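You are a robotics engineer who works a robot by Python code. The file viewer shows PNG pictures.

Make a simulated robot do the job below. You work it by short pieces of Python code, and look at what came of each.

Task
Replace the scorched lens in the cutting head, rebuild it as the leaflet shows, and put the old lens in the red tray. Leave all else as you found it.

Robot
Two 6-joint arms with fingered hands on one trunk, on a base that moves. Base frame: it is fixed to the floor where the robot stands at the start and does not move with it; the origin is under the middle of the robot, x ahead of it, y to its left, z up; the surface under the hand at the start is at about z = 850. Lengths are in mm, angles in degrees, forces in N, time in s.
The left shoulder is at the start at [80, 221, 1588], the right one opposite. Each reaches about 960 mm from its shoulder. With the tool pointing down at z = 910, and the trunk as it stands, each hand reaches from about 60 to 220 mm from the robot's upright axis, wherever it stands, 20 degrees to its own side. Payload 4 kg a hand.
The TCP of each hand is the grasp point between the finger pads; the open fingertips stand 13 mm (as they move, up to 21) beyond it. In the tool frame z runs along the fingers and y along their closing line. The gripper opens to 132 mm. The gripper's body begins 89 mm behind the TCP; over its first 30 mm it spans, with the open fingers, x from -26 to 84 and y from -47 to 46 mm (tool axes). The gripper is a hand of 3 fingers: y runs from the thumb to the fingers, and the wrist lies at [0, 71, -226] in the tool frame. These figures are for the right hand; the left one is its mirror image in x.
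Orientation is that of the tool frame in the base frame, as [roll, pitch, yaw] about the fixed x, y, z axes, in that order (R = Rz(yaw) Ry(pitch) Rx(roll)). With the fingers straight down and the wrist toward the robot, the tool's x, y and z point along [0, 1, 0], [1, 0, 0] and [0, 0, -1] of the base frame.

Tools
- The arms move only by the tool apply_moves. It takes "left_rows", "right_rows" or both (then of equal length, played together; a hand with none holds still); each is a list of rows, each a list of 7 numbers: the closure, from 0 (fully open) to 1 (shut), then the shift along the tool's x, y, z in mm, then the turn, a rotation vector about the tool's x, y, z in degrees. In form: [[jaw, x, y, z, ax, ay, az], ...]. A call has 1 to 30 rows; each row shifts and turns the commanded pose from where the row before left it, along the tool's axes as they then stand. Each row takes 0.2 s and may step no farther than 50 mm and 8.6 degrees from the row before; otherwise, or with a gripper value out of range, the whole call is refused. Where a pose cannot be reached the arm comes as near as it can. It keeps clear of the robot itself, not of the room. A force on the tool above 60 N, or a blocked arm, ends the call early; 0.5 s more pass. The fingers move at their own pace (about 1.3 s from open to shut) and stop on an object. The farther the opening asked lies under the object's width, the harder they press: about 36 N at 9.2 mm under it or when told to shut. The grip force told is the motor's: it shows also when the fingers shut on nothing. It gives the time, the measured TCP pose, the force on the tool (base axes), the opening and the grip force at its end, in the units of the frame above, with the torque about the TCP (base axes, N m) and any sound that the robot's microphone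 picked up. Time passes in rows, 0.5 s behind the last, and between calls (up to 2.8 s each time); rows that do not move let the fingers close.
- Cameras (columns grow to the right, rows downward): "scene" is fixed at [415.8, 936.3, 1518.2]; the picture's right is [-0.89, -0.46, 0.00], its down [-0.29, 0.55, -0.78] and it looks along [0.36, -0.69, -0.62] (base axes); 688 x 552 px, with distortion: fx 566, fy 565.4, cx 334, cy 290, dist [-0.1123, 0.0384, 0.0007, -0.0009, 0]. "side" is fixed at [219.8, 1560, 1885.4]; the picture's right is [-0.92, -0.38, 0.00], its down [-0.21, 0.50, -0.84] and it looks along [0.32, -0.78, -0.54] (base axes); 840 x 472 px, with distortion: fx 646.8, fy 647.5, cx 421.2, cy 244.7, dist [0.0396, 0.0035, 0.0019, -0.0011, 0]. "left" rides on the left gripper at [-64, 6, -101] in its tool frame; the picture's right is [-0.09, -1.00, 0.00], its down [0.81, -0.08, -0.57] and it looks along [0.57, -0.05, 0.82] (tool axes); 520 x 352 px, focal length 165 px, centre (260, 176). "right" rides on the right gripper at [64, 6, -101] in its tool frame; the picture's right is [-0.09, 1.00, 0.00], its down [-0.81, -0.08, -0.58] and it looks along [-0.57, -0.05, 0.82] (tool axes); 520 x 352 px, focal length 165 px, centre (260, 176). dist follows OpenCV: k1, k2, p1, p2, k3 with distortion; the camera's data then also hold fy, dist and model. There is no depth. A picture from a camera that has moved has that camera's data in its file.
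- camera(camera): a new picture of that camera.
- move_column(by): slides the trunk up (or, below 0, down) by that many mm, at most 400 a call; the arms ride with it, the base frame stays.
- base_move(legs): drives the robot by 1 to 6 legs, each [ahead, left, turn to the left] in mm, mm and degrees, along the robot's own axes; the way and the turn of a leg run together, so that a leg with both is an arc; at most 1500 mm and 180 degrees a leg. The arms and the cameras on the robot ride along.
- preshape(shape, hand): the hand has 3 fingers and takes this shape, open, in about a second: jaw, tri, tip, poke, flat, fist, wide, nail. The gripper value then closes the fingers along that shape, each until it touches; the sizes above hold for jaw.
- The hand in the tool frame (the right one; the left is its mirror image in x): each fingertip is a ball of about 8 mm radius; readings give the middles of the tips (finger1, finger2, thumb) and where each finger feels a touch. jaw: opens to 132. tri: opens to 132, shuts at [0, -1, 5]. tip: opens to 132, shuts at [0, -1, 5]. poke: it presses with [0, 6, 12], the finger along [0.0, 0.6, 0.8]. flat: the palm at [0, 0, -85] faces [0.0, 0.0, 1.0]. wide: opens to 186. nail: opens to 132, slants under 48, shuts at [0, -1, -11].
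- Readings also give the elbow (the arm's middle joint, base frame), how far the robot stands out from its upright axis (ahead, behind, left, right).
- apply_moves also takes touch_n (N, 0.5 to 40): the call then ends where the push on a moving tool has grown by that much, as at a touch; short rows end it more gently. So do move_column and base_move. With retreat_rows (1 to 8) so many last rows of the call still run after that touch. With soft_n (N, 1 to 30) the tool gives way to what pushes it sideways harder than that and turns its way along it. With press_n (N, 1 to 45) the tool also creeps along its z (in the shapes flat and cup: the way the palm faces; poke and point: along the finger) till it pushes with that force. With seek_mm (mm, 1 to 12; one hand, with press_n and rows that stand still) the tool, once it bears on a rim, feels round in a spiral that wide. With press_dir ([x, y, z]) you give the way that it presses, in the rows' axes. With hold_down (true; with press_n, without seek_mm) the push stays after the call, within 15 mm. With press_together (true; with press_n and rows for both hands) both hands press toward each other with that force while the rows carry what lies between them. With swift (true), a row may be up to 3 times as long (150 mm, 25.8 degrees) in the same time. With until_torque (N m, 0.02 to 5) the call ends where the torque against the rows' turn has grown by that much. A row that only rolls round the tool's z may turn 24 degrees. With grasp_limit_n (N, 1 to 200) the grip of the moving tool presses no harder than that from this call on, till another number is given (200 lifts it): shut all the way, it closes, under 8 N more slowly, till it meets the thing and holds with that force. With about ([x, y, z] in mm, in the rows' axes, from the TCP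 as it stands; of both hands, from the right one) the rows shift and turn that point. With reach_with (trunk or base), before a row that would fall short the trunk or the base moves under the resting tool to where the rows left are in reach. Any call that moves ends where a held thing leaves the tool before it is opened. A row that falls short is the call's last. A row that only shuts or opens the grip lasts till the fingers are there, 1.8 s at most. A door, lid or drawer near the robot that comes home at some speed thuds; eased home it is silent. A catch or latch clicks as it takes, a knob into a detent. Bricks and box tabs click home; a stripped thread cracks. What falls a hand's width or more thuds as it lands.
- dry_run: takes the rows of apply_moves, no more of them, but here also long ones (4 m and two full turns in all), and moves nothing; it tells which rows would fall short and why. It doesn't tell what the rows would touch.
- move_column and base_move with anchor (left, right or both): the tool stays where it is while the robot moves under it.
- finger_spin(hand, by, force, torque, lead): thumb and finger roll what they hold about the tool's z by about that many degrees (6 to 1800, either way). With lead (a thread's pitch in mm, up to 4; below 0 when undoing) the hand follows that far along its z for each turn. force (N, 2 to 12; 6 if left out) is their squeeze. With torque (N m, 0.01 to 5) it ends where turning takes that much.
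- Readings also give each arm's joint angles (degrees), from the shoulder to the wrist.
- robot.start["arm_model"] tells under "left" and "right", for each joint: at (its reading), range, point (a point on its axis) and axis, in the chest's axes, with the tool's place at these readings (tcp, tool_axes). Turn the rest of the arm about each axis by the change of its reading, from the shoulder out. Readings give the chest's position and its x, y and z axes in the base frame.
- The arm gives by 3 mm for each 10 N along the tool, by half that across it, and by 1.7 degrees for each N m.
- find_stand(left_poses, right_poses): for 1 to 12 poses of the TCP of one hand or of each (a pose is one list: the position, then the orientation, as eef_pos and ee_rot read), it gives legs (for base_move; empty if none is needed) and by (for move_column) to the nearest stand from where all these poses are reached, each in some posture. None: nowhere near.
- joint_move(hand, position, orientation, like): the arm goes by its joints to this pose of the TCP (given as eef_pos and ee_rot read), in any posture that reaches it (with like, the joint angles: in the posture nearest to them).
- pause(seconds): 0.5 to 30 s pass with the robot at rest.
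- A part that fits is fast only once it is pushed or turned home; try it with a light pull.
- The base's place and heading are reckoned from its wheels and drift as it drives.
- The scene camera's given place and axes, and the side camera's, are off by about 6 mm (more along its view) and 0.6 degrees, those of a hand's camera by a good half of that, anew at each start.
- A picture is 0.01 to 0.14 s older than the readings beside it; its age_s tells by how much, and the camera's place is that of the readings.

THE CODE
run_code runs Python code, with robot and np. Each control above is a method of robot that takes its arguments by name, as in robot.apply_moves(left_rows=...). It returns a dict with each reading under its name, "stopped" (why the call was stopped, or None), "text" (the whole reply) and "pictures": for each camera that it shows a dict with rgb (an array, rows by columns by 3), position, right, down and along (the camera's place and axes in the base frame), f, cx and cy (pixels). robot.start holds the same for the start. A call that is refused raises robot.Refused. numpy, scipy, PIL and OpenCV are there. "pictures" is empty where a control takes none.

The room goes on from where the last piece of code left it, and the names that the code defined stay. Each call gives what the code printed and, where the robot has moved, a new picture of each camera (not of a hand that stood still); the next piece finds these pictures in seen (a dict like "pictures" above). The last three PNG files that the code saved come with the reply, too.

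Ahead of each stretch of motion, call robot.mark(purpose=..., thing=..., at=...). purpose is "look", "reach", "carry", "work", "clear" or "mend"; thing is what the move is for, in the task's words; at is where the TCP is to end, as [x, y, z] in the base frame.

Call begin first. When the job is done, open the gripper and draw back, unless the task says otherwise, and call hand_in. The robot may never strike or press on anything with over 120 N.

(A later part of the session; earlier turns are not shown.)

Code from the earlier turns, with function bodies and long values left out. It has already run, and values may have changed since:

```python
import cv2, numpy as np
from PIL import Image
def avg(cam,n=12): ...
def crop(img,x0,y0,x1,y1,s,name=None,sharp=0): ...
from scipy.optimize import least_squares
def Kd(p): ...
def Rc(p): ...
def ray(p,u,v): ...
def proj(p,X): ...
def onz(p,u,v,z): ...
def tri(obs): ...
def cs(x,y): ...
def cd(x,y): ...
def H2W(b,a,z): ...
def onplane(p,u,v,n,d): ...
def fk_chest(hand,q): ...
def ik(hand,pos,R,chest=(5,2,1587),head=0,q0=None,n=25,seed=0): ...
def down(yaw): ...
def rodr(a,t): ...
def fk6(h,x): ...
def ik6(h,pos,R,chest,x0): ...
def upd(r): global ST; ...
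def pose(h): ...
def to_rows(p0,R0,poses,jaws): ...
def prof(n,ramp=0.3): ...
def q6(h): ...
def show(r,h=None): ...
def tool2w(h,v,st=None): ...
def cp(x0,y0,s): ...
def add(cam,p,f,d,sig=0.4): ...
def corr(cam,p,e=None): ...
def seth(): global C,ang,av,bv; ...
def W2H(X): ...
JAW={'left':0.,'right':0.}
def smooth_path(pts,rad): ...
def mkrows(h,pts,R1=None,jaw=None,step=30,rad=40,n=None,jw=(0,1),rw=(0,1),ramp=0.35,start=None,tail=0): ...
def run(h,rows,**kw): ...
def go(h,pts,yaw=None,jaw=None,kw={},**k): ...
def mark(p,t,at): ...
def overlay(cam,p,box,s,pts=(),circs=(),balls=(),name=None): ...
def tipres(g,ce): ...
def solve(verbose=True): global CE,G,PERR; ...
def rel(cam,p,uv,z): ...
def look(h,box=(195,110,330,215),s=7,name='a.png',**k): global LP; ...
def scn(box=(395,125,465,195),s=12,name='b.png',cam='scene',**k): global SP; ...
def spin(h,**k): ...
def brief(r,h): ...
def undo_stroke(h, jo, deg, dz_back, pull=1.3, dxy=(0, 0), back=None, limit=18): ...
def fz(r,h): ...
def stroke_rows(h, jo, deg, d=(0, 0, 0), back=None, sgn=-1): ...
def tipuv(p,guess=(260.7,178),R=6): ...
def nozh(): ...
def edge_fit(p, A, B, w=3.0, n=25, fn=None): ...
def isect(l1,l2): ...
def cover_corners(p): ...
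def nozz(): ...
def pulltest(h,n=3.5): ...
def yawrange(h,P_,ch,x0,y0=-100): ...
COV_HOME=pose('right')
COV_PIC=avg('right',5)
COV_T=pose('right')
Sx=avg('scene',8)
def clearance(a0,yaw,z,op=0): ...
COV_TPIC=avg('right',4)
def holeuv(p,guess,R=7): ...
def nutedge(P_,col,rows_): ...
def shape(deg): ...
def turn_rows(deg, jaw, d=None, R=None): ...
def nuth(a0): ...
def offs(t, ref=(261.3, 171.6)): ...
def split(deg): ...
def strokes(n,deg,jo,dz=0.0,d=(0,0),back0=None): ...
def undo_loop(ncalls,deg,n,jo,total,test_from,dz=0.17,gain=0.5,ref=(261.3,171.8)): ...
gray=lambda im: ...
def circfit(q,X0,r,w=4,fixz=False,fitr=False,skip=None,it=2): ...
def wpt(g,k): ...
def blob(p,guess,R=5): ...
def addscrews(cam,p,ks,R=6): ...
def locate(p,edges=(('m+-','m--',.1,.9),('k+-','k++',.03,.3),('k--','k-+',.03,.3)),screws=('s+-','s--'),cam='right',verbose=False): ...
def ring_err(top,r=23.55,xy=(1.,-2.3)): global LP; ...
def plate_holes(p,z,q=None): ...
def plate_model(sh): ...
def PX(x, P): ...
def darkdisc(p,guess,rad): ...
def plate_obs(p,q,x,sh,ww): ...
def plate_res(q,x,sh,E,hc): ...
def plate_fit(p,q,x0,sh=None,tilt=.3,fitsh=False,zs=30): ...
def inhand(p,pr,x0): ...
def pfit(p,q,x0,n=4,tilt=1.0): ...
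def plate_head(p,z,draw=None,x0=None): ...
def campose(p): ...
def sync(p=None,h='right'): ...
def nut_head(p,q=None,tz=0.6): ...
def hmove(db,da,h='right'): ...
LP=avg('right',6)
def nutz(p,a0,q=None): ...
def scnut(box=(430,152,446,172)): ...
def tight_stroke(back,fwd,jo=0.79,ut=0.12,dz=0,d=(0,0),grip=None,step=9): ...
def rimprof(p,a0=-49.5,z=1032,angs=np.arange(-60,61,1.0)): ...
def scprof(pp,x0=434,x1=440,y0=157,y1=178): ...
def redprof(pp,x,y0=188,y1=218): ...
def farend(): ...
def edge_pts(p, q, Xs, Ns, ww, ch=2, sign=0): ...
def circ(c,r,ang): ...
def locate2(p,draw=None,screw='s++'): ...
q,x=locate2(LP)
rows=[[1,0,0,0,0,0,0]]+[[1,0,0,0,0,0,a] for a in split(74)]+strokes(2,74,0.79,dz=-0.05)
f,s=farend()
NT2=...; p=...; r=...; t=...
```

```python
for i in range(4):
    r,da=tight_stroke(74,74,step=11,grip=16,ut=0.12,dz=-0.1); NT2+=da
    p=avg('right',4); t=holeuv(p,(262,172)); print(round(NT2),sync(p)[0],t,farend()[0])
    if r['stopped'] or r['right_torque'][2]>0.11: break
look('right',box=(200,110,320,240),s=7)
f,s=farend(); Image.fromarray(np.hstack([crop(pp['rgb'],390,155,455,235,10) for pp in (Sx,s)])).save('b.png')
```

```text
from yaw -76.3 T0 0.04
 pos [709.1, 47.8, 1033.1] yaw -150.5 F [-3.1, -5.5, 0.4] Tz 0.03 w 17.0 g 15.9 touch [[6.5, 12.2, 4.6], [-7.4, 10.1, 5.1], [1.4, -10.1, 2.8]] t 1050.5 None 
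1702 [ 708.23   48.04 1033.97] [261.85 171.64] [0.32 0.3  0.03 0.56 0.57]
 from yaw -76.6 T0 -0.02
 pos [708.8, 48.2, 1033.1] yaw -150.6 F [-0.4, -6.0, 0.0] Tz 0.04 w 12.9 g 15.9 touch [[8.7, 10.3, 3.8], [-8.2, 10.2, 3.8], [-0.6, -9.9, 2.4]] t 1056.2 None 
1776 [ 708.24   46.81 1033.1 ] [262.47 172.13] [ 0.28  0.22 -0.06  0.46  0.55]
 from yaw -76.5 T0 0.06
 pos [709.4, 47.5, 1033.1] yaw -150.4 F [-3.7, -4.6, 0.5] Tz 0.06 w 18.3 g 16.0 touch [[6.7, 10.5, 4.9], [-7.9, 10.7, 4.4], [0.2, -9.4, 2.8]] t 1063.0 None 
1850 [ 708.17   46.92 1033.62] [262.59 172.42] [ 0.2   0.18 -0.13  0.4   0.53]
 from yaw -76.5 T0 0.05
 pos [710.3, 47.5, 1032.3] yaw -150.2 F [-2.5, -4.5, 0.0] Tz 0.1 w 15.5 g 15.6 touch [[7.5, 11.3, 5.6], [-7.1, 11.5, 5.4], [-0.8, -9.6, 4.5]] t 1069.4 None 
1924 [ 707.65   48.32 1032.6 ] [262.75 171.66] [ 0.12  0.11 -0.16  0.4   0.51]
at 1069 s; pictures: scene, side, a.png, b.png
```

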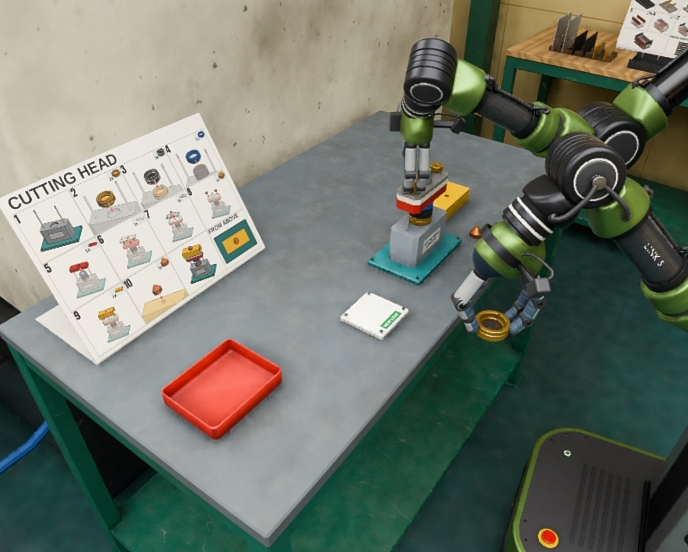

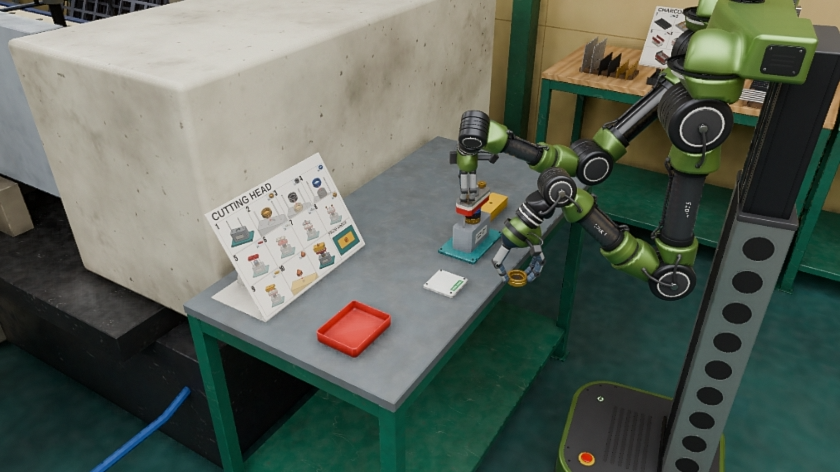

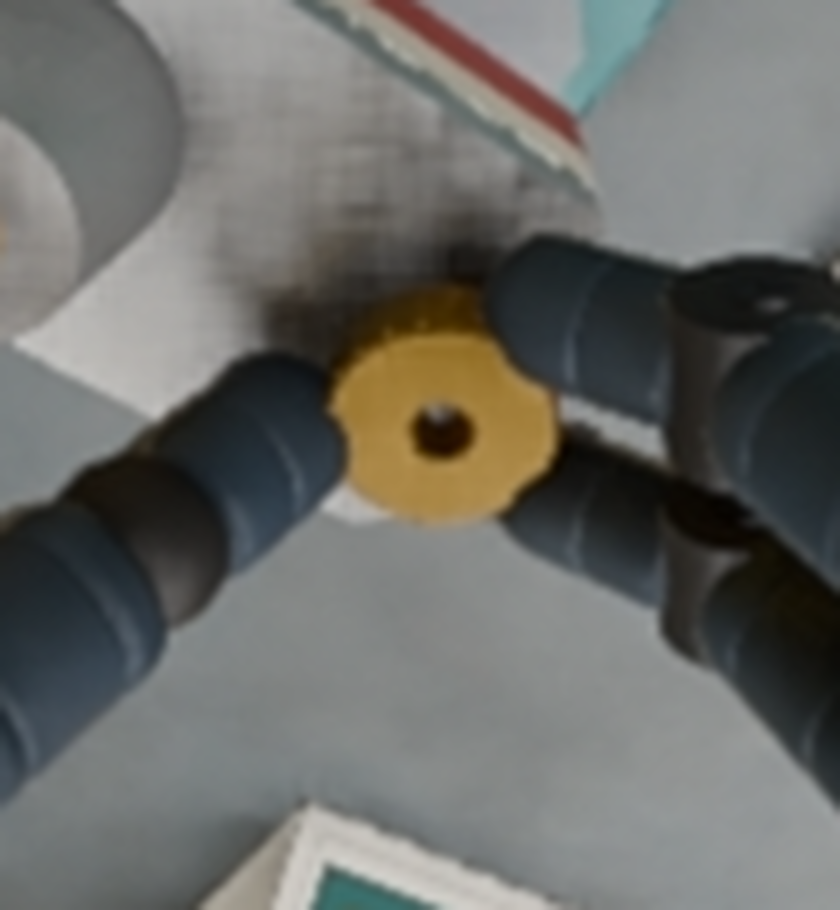

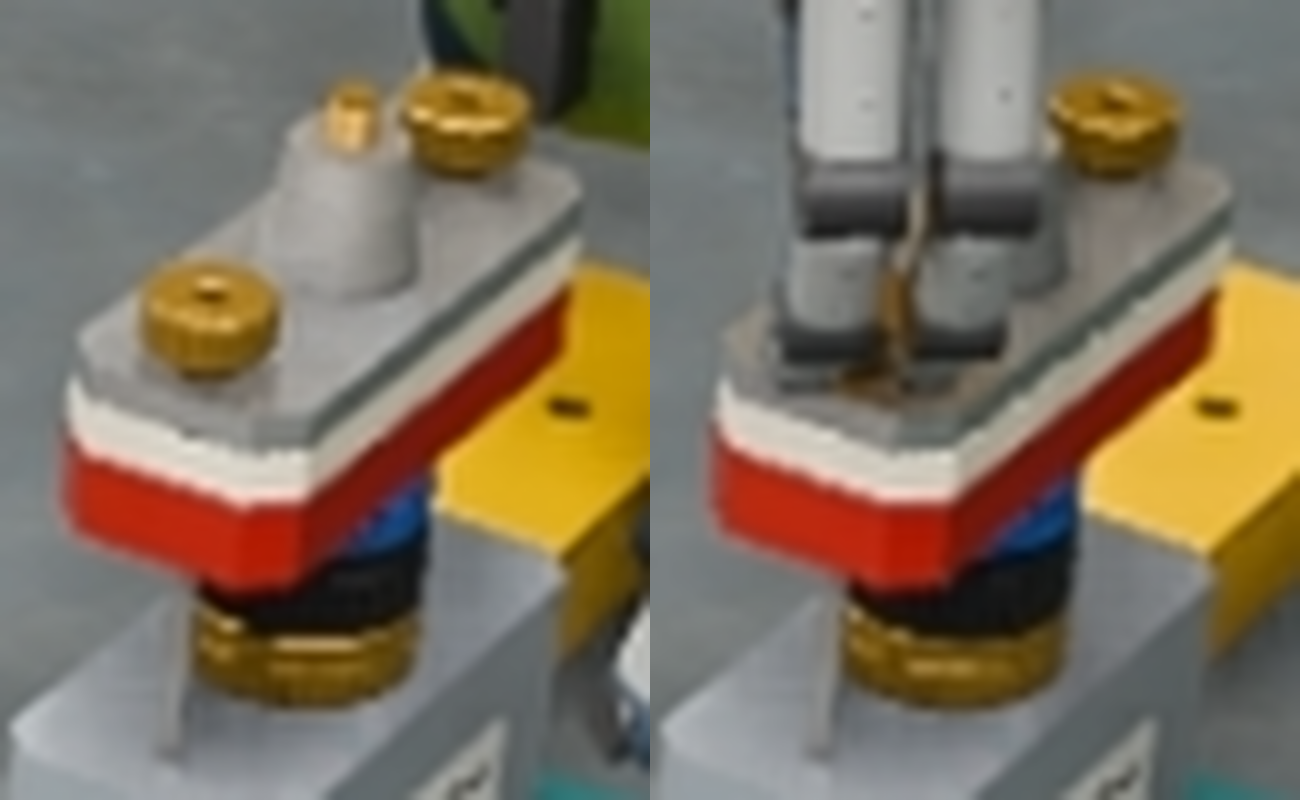

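```python
for i in range(2):
    r,da=tight_stroke(74,74,step=8,grip=20,ut=0.12,dz=0); NT2+=da
    p=avg('right',4); t=holeuv(p,(262,172)); print(round(NT2),sync(p)[0],t,farend()[0],r['right_torque'])
    if r['stopped'] or r['right_torque'][2]>0.14: break
look('right',box=(200,110,320,240),s=7)
f,s=farend(); Image.fromarray(np.hstack([crop(pp['rgb'],390,155,455,235,10) for pp in (Sx,s)])).save('b.png')
```

```text
from yaw -76.5 T0 0.02
 pos [710.6, 47.8, 1032.7] yaw -143.2 F [-0.5, -2.6, 0.4] Tz 0.06 w 15.2 g 19.4 touch [[6.6, 11.2, 4.5], [-7.9, 9.5, 5.0], [1.1, -8.5, 3.9]] t 1077.2 stopped in row 10 (right hand): the torque grew by the amount asked; the commanded pose is now the measured one 
1991 [ 710.22   46.4  1032.1 ] [262.6 172.2] [ 0.11  0.02 -0.24  0.36  0.52] [-0.02, 0.03, 0.06]
at 1077 s; pictures: scene, right, side, a.png, b.png
```

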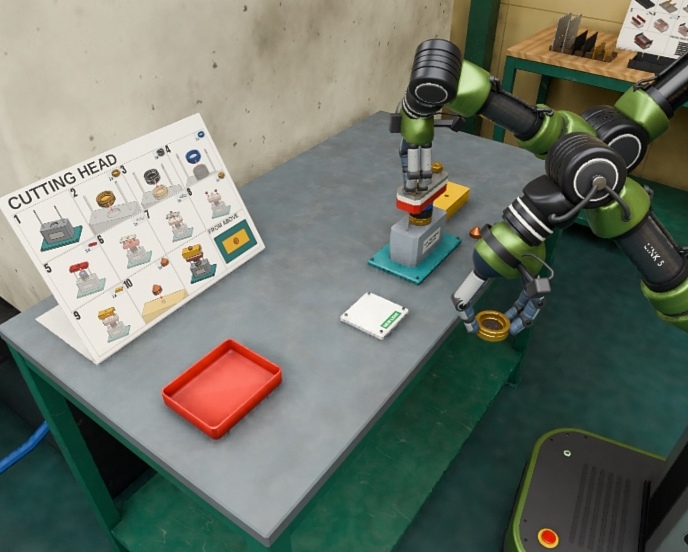

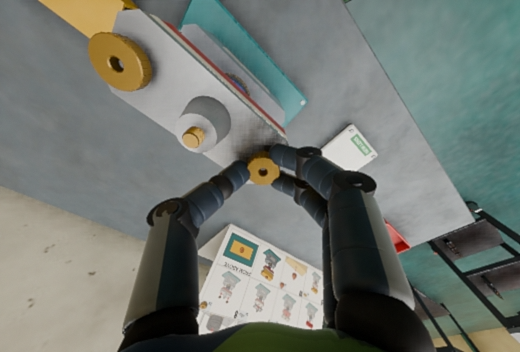

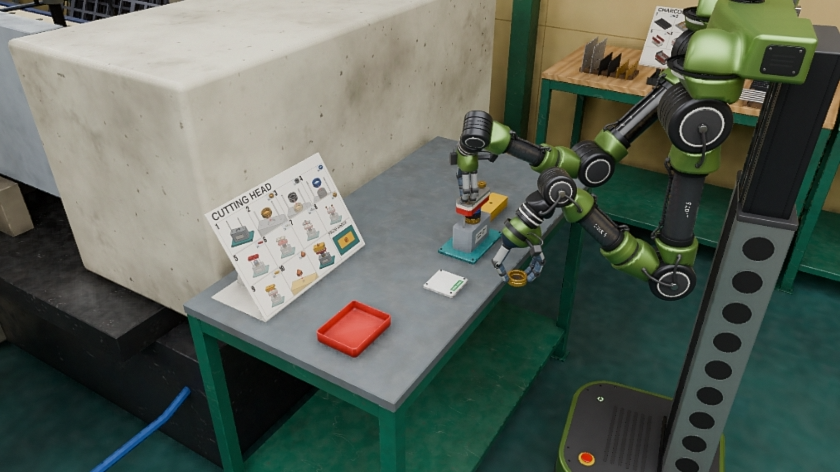

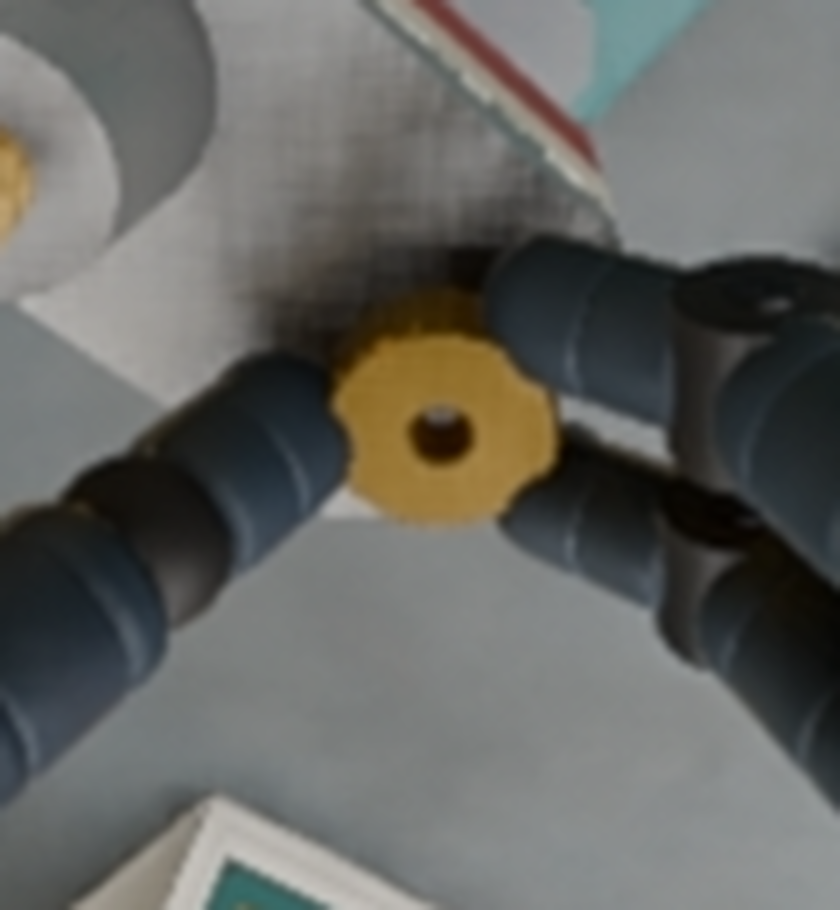

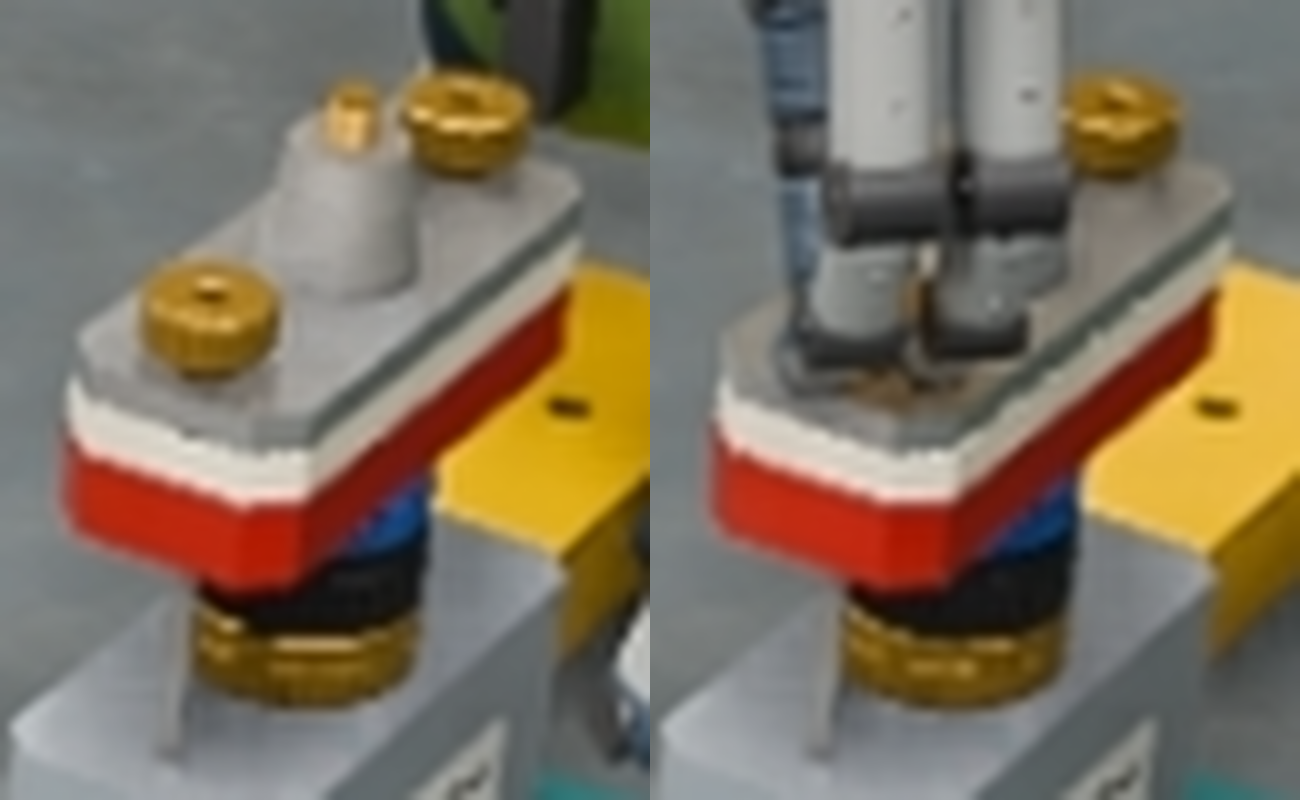

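```python
r,da=tight_stroke(45,45,step=5,grip=24,ut=0.18,dz=0.4); NT2+=da
p=avg('right',4); t=holeuv(p,(262,172)); print(round(NT2),sync(p)[0],t,farend()[0],r['right_torque'])
```

```text
from yaw -98.4 T0 0.09
 pos [708.4, 46.7, 1033.3] yaw -130.6 F [-0.7, -1.5, 0.1] Tz 0.14 w 16.1 g 23.7 touch [[6.8, 11.7, 5.1], [-8.8, 11.7, 5.1], [1.2, -10.3, 2.1]] t 1084.0 stopped in row 8 (right hand): the torque grew by the amount asked; the commanded pose is now the measured one 
2023 [ 707.66   45.07 1031.96] [262.95 173.44] [ 0.02 -0.01 -0.26  0.32  0.54] [0.06, 0.02, 0.14]
at 1084 s; pictures: scene, right, side
```

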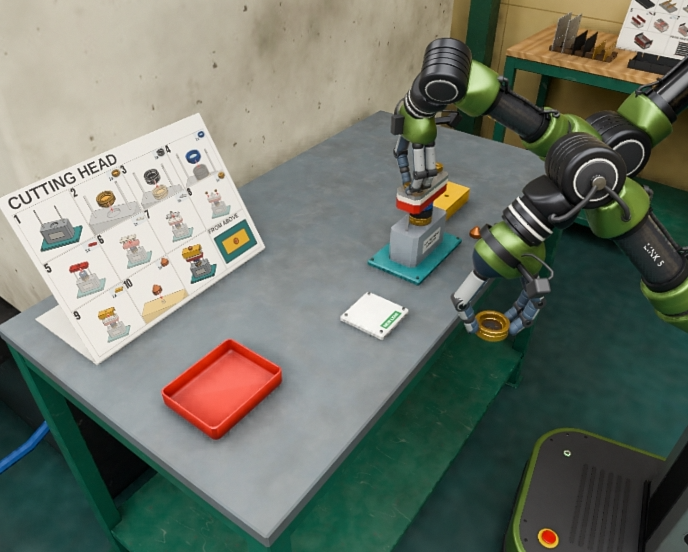

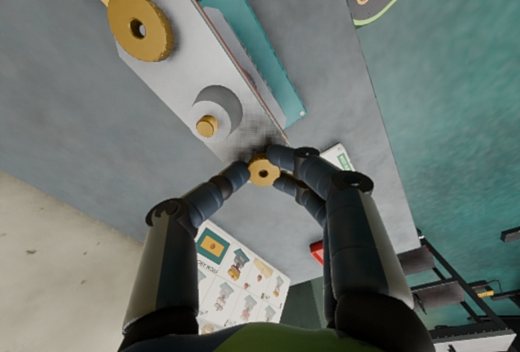

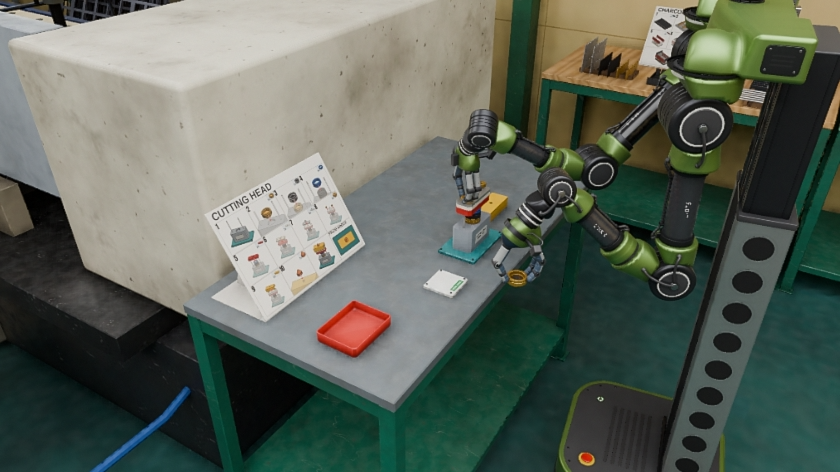

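```python
p=sync()[0]
mark('clear','second nut',[p[0],p[1],1075])
r=robot.apply_moves(right_rows=[[0.77,0,0,0,0,0,0]]); JAW['right']=0.77; brief(r,'right')
p=sync()[0]
tg=np.array([693.2,-49.4,1040.])
mark('reach','first nut',[tg[0],tg[1],1033.5])
rows=mkrows('right',[[p[0],p[1],1082],[tg[0],tg[1],1082],tg],down(-92),jaw=0.74,step=20,rad=18,rw=(0.2,0.8))
print(len(rows)); r=run('right',rows)
look('right',box=(200,110,320,240),s=7); print(sync(LP),holeuv(LP,(262,166),8))
q=locate(LP,edges=(('m+-','m--',.1,.9),),verbose=True); X=circfit(q,H2W(0,-49.5,1032.5),12.25,w=2.5,it=3); print(W2H(X[0]),X[2:])
f,s=farend(); print(f); SN2=s; Image.fromarray(np.hstack([crop(pp['rgb'],390,155,455,235,10) for pp in (Sx,s)])).save('b.png')
for pp in (Sx,s): print(scprof(pp,408,414,172,196))
```

```text
pos [708.7, 47.9, 1033.0] yaw -130.8 F [-0.36, -1.09, -0.12] Tz -0.01 w 32.5 g 0.0 touch None t 1085.3 None 
19
right pos [694.1, -51.2, 1039.4] rot [-180.0, 0.1, -91.9] F [0.3, 0.3, -0.4] T [0.0, -0.01, 0.03] w 35.3 g 0.1 tips [[12.1, 24.8, 5.5], [-12.2, 25.2, 5.6], [-0.7, -26.6, 3.9]]
t 1089.5 stopped None | chest axes: [[1.0, 0.0004, -0.002], [-0.0004, 1.0, -0.0007], [0.002, 0.0007, 1.0]]
  >> ["right joints allow a turn about the tool's z of: [60.0, -10.0]"] []
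  H: [   2.05  -51.22 1039.4 ]
(array([ 694.93,  -51.44, 1039.31]), array([-179.74,   -0.1 ,  -91.95])) [263.31 168.65]
locate [0.78, 0.49, -0.28, -0.08, -0.03, -0.02] rms 0.51
[   0.11  -50.11 1034.54] (0.20568188648405528, 60)
[ 0.01 -0.1  -0.07  0.24  0.18]
[-1 -1 -1 -1 -1  0  1  3  8 19 30 30 50 42 34 30 44 52 46 36 30  9  4  2]
[-1 -1 -1 -1 -1  0  1  2  7 17 29 31 47 44 34 25 37 48 43 36 32  9  4  2]
at 1090 s; pictures: scene, right, side, a.png, b.png
```

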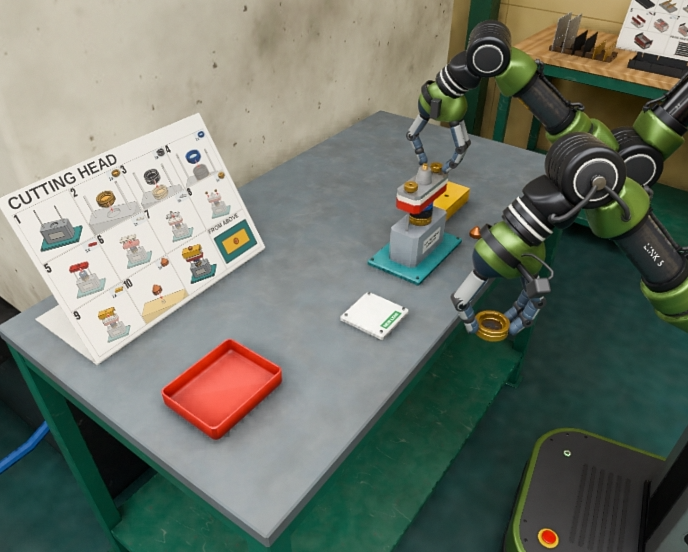

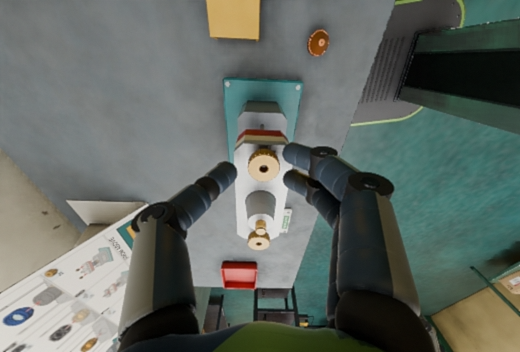

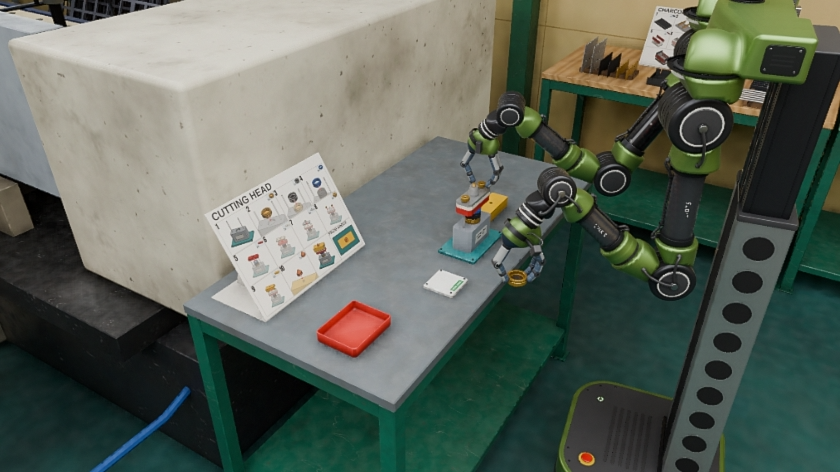

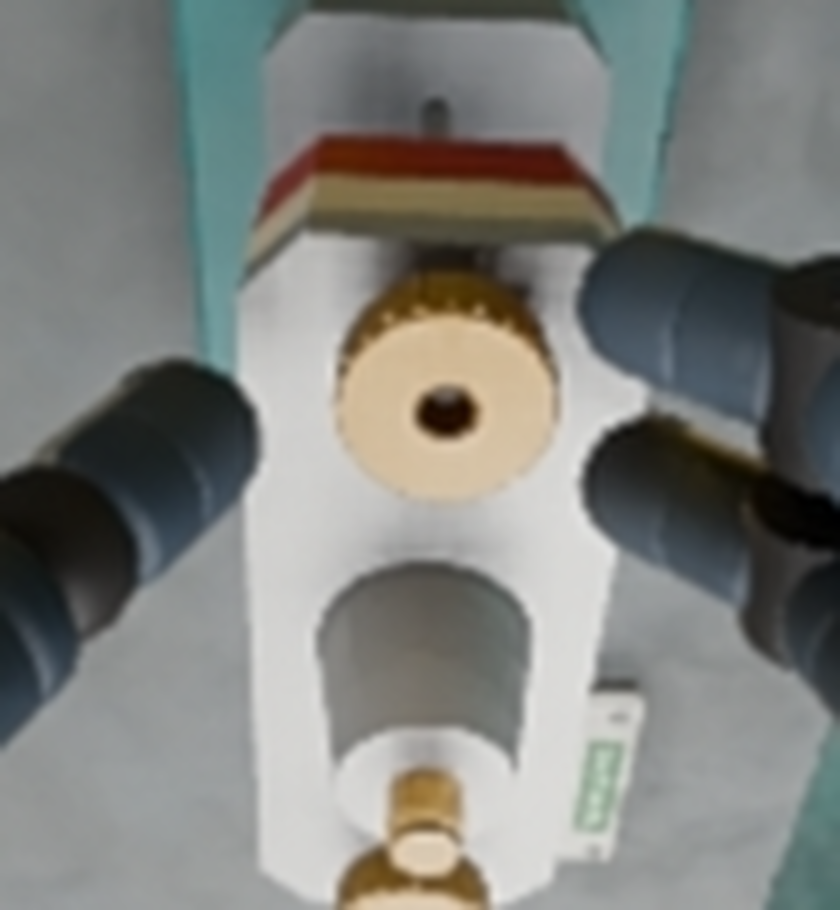

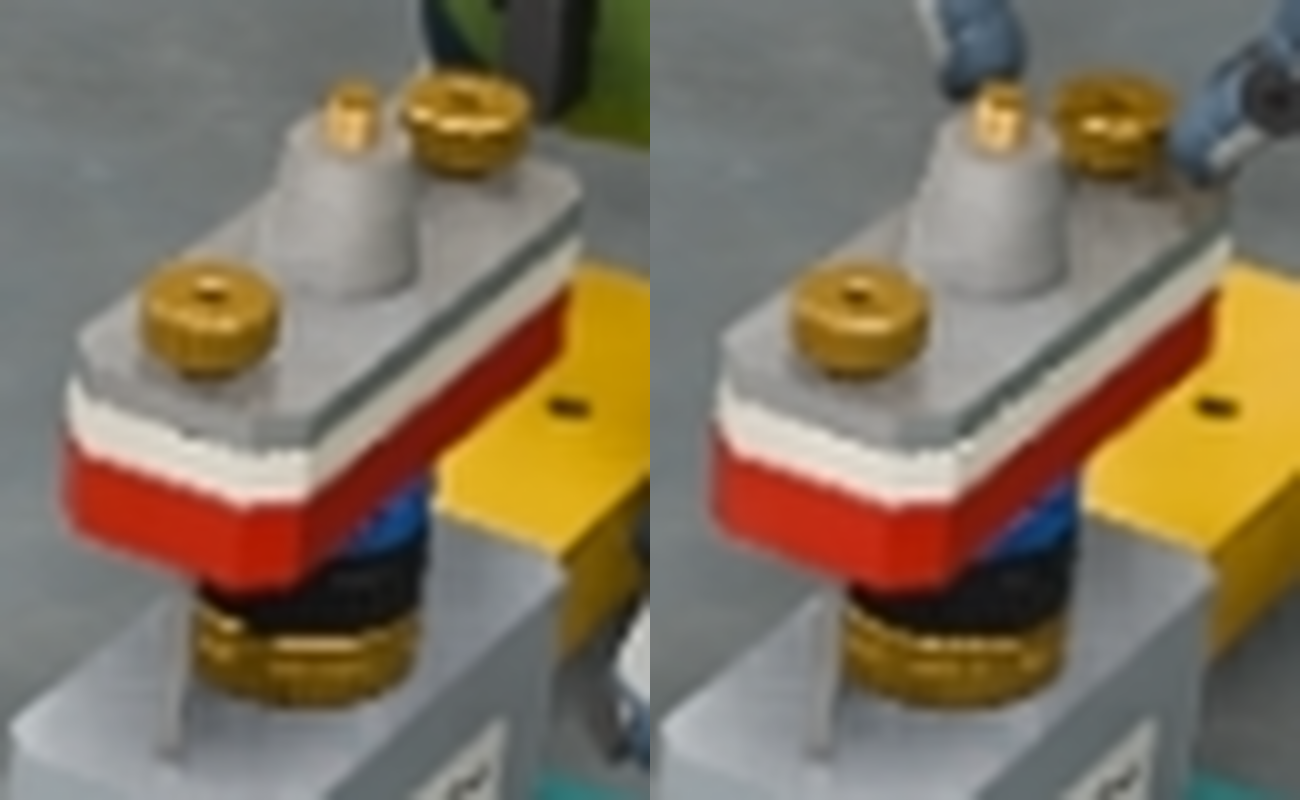

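```python
r=robot.apply_moves(right_rows=[[0.76,-0.5,0.7,3,0,0,0],[0.78,-0.4,0.5,2.6,0,0,0],[1,0,0,0,0,0,0]],grasp_limit_n=24); JAW['right']=1; brief(r,'right'); y0=r['right_ee_rot'][2]
print(nuth(0))
mark('work','first nut',pose('right')[0])
r=robot.apply_moves(right_rows=[[1,0,0,0,0,0,4.5]]*10,until_torque=0.18); brief(r,'right'); print('turned',y0-r['right_ee_rot'][2],farend()[0])
```

```text
pos [692.2, -48.2, 1033.4] yaw -91.7 F [-1.7, 0.5, -0.2] Tz 0.08 w 19.0 g 24.2 touch [[6.6, 10.2, 5.0], [-8.7, 7.5, 5.4], [1.2, -10.7, 1.9]] t 1091.6 None 
[260.46 171.5 ]
 pos [691.9, -48.1, 1033.6] yaw -136.0 F [-3.5, -2.1, -0.7] Tz 0.23 w 17.9 g 24.2 touch [[9.7, 9.8, 4.9], [-10.0, 6.8, 5.1], [1.1, -12.0, 1.9]] t 1096.7 None 
turned 44.3 [0.08 0.   0.07 0.2  0.44]
at 1097 s; pictures: scene, right, side
```

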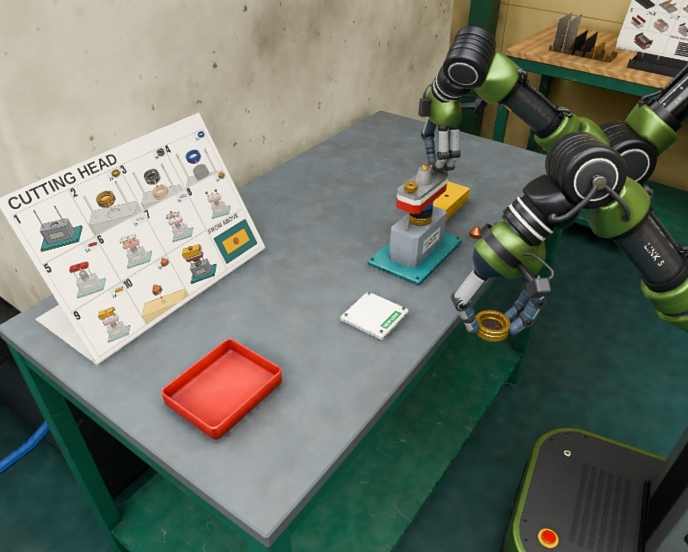

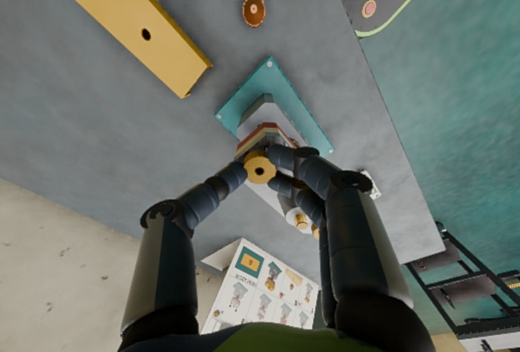

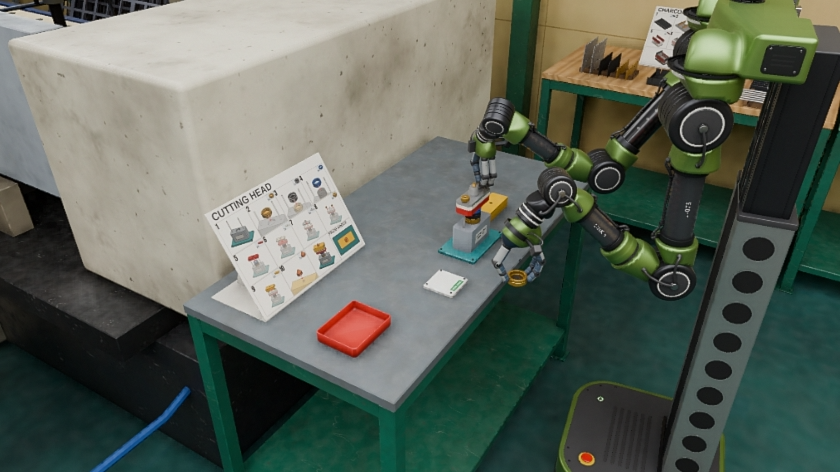

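```python
p=sync()[0]
mark('clear','first nut',[p[0],p[1],1065])
r=robot.apply_moves(right_rows=[[0.77,0,0,0,0,0,0]]); JAW['right']=0.77; brief(r,'right')
p=sync()[0]; T=COV_T[0]
mark('reach','yellow cover',[T[0],T[1],872])
rows=mkrows('right',[[p[0],p[1],1072],[T[0],T[1]+25,1060],[T[0],T[1],1000],[T[0],T[1],915]],down(-99),jaw=0.42,step=32,rad=22,rw=(0.15,0.7),jw=(0.3,0.7))
print(len(rows)); r=run('right',rows)
look('right',box=(130,20,390,280),s=4); print(sync(LP))
Image.fromarray(np.hstack([crop(pp['rgb'],160,30,360,290,3) for pp in (COV_PIC,COV_TPIC)])).save('c.png')
f,s=farend(); print(f); SN3=s; Image.fromarray(np.hstack([crop(pp['rgb'],390,155,455,235,10) for pp in (Sx,s)])).save('b.png')
print(campose(COV_PIC),campose(COV_TPIC),COV_HOME[0],COV_T[0])
```

```text
pos [692.9, -48.6, 1034.3] yaw -136.8 F [-1.27, -0.52, 0.1] Tz -0.02 w 30.8 g 0.1 touch None t 1098.0 None 
20
right pos [703.3, -205.6, 914.4] rot [179.9, 0.1, -99.2] F [0.2, -0.2, -0.3] T [0.0, -0.01, -0.04] w 76.0 g 0.1 tips [[12.5, 46.0, 4.8], [-11.2, 45.9, 4.9], [0.0, -47.9, 3.9]]
t 1102.6 stopped None | chest axes: [[1.0, 0.0004, -0.0019], [-0.0004, 1.0, -0.0003], [0.0019, 0.0003, 1.0]]
  >> ["right joints allow a turn about the tool's z of: [90.0, 0.0]"] []
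  H: [  36.85 -201.92  914.4 ]
(array([ 704.34, -207.16,  914.76]), array([-179.97,   -0.13,  -99.36]))
[ 0.01 -0.08  0.01  0.24  0.29]
(array([ 700.21,    0.77, 1035.77]), array([179.71,   0.09, -99.51])) (array([ 702.5 , -205.6 ,  872.55]), array([-179.73,   -0.34,  -98.99])) [ 699.7    1.1 1035.2] [ 702.9 -204.2  872.1]
at 1103 s; pictures: scene, right, side, a.png, c.png, b.png
```

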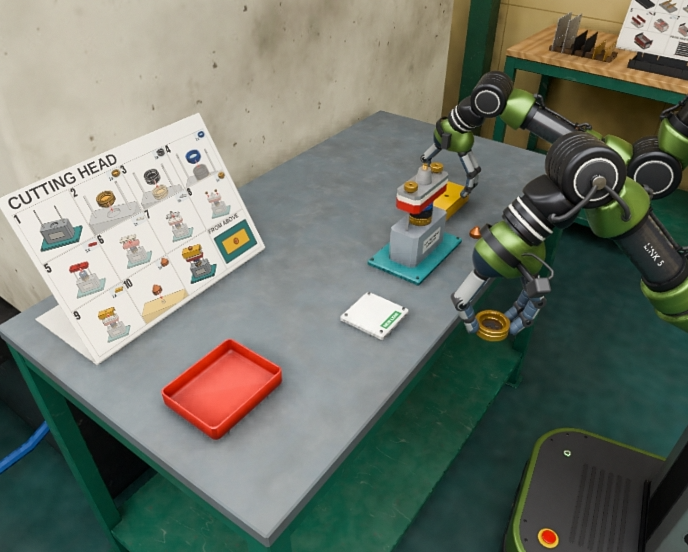

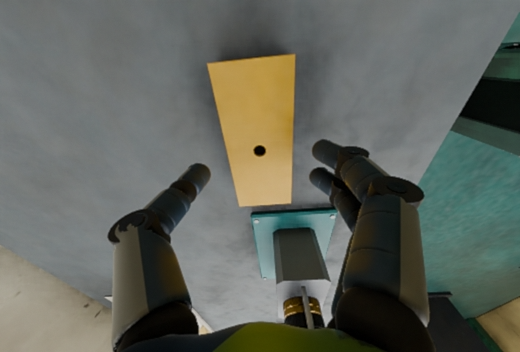

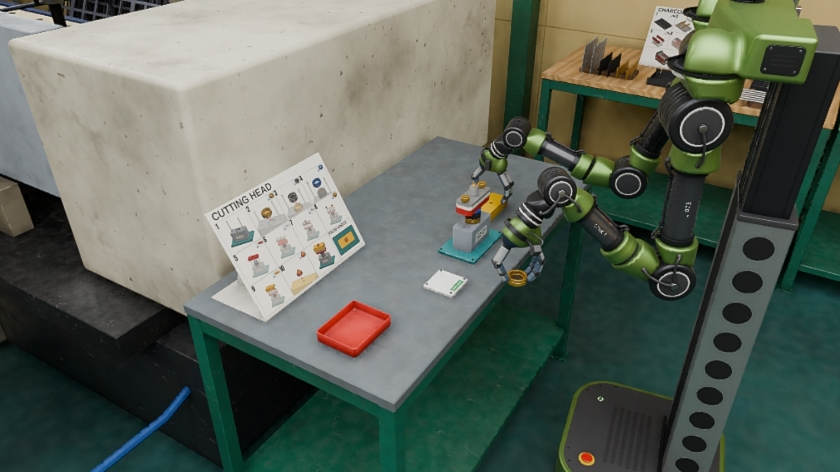

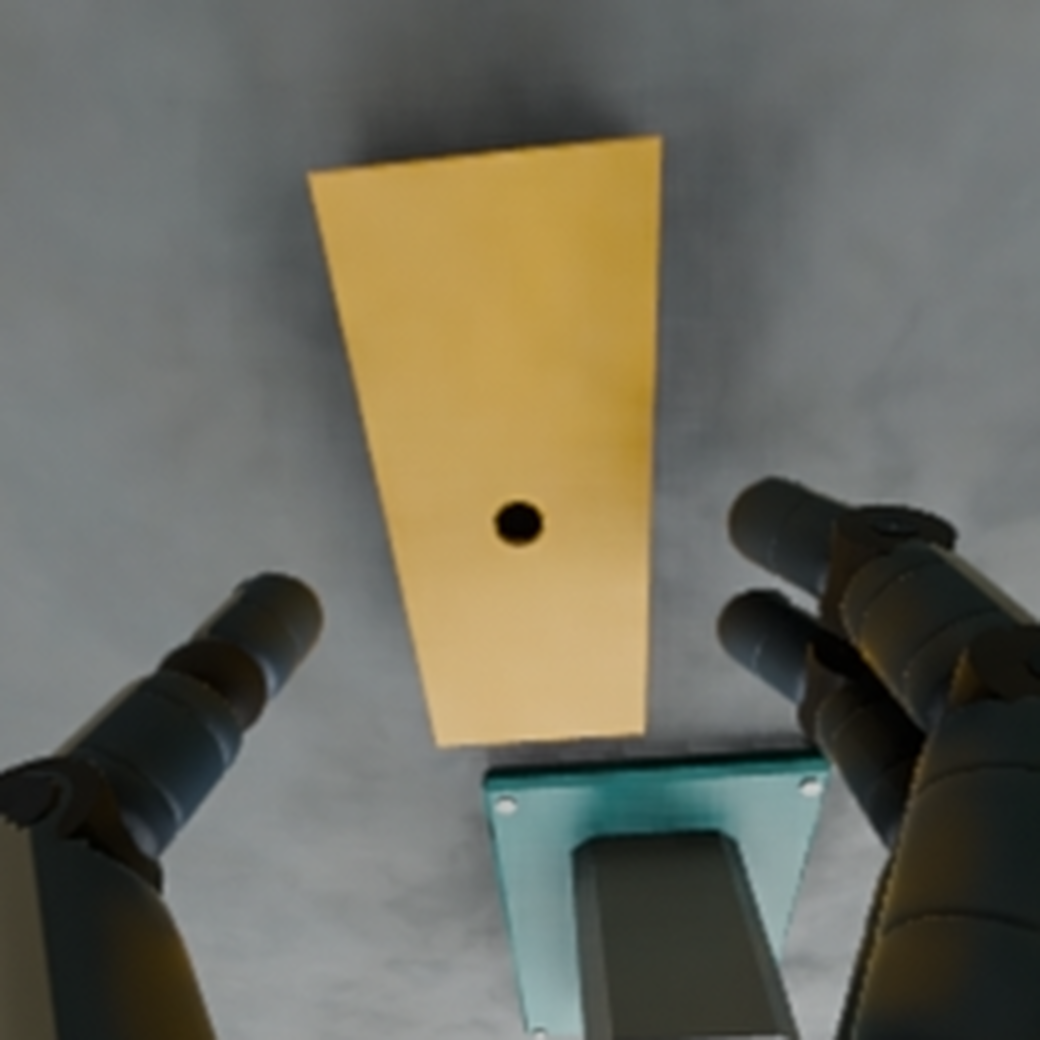

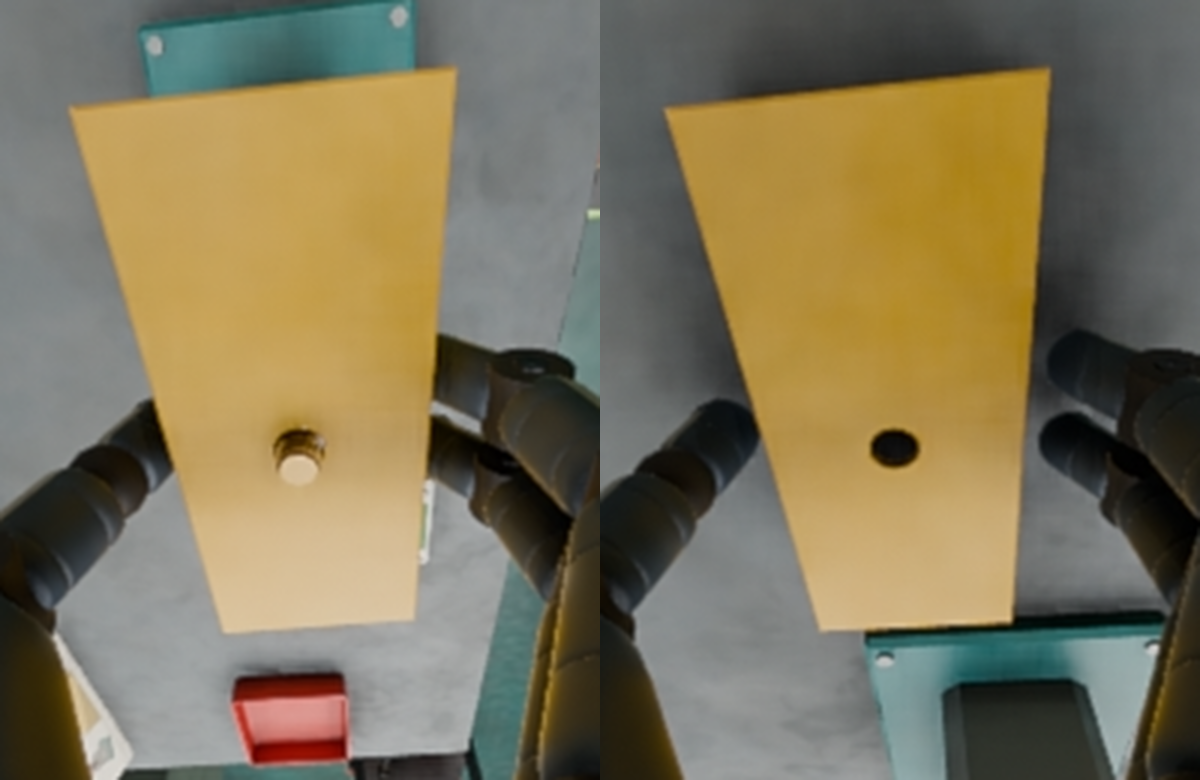

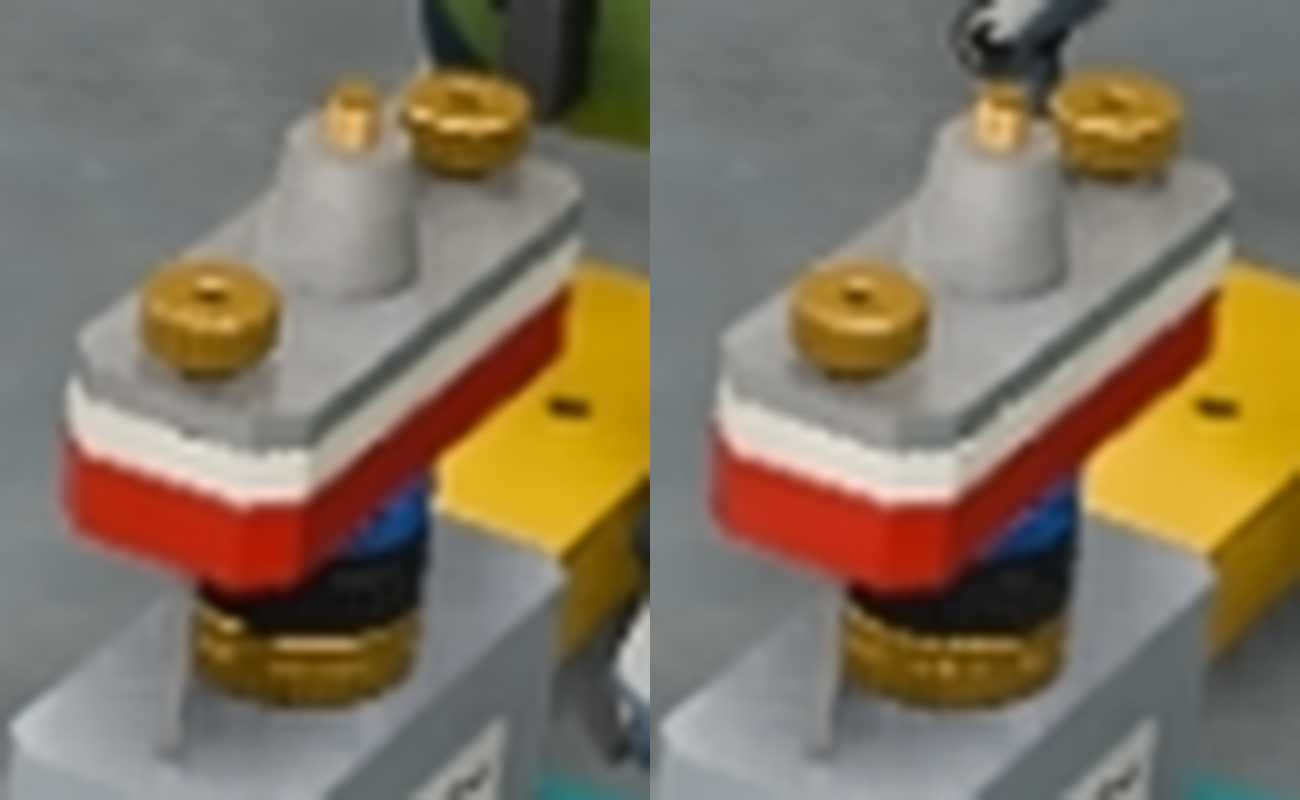

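```python
def cover_fit(p,q,x0,hole=True,sh=(28.77,66.23),fitsh=False,tilt=1.0,zs=30):
    x=np.array(x0,float); sh=np.array(sh,float); im=cv2.GaussianBlur(p['rgb'].astype(np.float32),(0,0),.45); im=im[...,0]-im[...,2]
    def pts(x,sh):
        W,L=sh; V=PX(x,[[-W,-L,0],[W,-L,0],[W,L,0],[-W,L,0]]); T=[]
        for i in range(4):
            for t in np.linspace(.06,.94,16 if i%2 else 10): T.append((V[i]+(V[(i+1)%4]-V[i])*t,V[(i+1)%4]))
        return np.array([t[0] for t in T]),np.array([t[1] for t in T])
    for ww in (7,4,2.5,2.5):
        A,B=pts(x,sh); U=proj(q,A); V=proj(q,B); cen=proj(q,PX(x,[0,0,0]))[0]; O=[]
        for i,(u,v) in enumerate(zip(U,V)):
            d=(v-u)/np.linalg.norm(v-u); n=np.array([d[1],-d[0]]); n*=np.sign(n@(u-cen)); ss=np.arange(-ww,ww+.01,.1); xy=(u+ss[:,None]*n).astype(np.float32)
            val=cv2.remap(im,xy[None,:,0],xy[None,:,1],cv2.INTER_CUBIC)[0]; g=-np.gradient(val)
            if g.max()>1.5: g=np.maximum(0,g-.5*g.max()); O.append((i,n,u+n*(g*ss).sum()/g.sum()))
        def f(v):
            A,_=pts(v[:6],v[6:8] if fitsh else sh)
            return np.r_[((proj(q,A[[k[0] for k in O]])-[k[2] for k in O])*[k[1] for k in O]).sum(1)/.3,v[4:6]/tilt,(v[2]-x0[2])/zs]
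        s=least_squares(f,np.r_[x,sh] if fitsh else x,loss='soft_l1'); x=s.x[:6]
        if fitsh: sh=s.x[6:8]
    print(' cover',x,sh,np.sqrt(np.mean(s.fun**2)).round(2),len(O),'hole uv',proj(q,PX(x,[0,0,0]))[0]); return x
qh=locate(COV_PIC,edges=(),verbose=True); xh=cover_fit(COV_PIC,qh,[0,0,1047,0,0,0]); print(W2H(campose(COV_PIC)[0]))
xt=cover_fit(COV_TPIC,corr('right',COV_TPIC),[35,-200,884,0,0,0]); print(W2H(campose(COV_TPIC)[0]))
xc=cover_fit(LP,corr('right',LP),[35,-200,884,0,0,0]); print(W2H(campose(LP)[0]))
```

```text
locate [0.84, -1.03, -0.03, -0.03, 0.0, -0.07] rms 0.46
 cover [  -0.37   -1.25 1047.32   -0.34   -0.64    0.41] [28.77 66.23] 0.89 52 hole uv [259.36 179.45]
[  -0.59    1.05 1035.77]
 cover [  38.33 -203.36  884.93    0.28    1.41    0.51] [28.77 66.23] 0.71 52 hole uv [257.52 179.83]
[  36.05 -202.05  872.55]
 cover [  39.21 -205.24  885.6     0.03    0.62    0.04] [28.77 66.23] 0.5 52 hole uv [259.16 150.85]
[  38.13 -203.29  914.76]
at 1103 s; pictures: none, as the robot has not moved
```

```python
tgt=H2W(38.8,-204.3,872.5)
r=go('right',[tgt],yaw=-99.45,step=14)
r=robot.apply_moves(right_rows=[[1,0,0,0,0,0,0]],grasp_limit_n=14); JAW['right']=1; brief(r,'right')
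look('right',box=(130,20,390,280),s=4); c,e=sync(LP); CV1=LP
xc=cover_fit(LP,corr('right',LP),[38.8,-204.5,885,0,0,0]); print(W2H(c),e)
```

```text
right pos [704.1, -207.8, 872.1] rot [179.9, 0.1, -99.2] F [-0.1, 0.2, 0.6] T [0.01, -0.02, -0.03] w 76.0 g 0.1 tips [[12.5, 46.0, 4.8], [-11.2, 45.9, 4.9], [0.0, -47.9, 3.9]]
t 1104.5 stopped None | chest axes: [[1.0, 0.0004, -0.0019], [-0.0004, 1.0, -0.0002], [0.0019, 0.0002, 1.0]]
  >> ["right joints allow a turn about the tool's z of: [100.0, 0.0]"] []
  H: [  38.   -203.96  872.1 ]
 pos [706.3, -206.1, 871.6] yaw -99.2 F [-0.01, -0.09, -0.03] Tz -0.03 w 52.3 g 14.0 touch [[11.9, 29.5, 4.7], [-11.7, 28.8, 5.5], [0.3, -28.0, 4.3]] t 1106.2 None 
 cover [  38.01 -203.68  885.49    0.2     0.67    0.51] [28.77 66.23] 0.82 52 hole uv [260.5  181.78]
[  37.64 -202.88  871.49] [-179.93   -0.11  -99.18]
at 1106 s; pictures: scene, right, side, a.png
```

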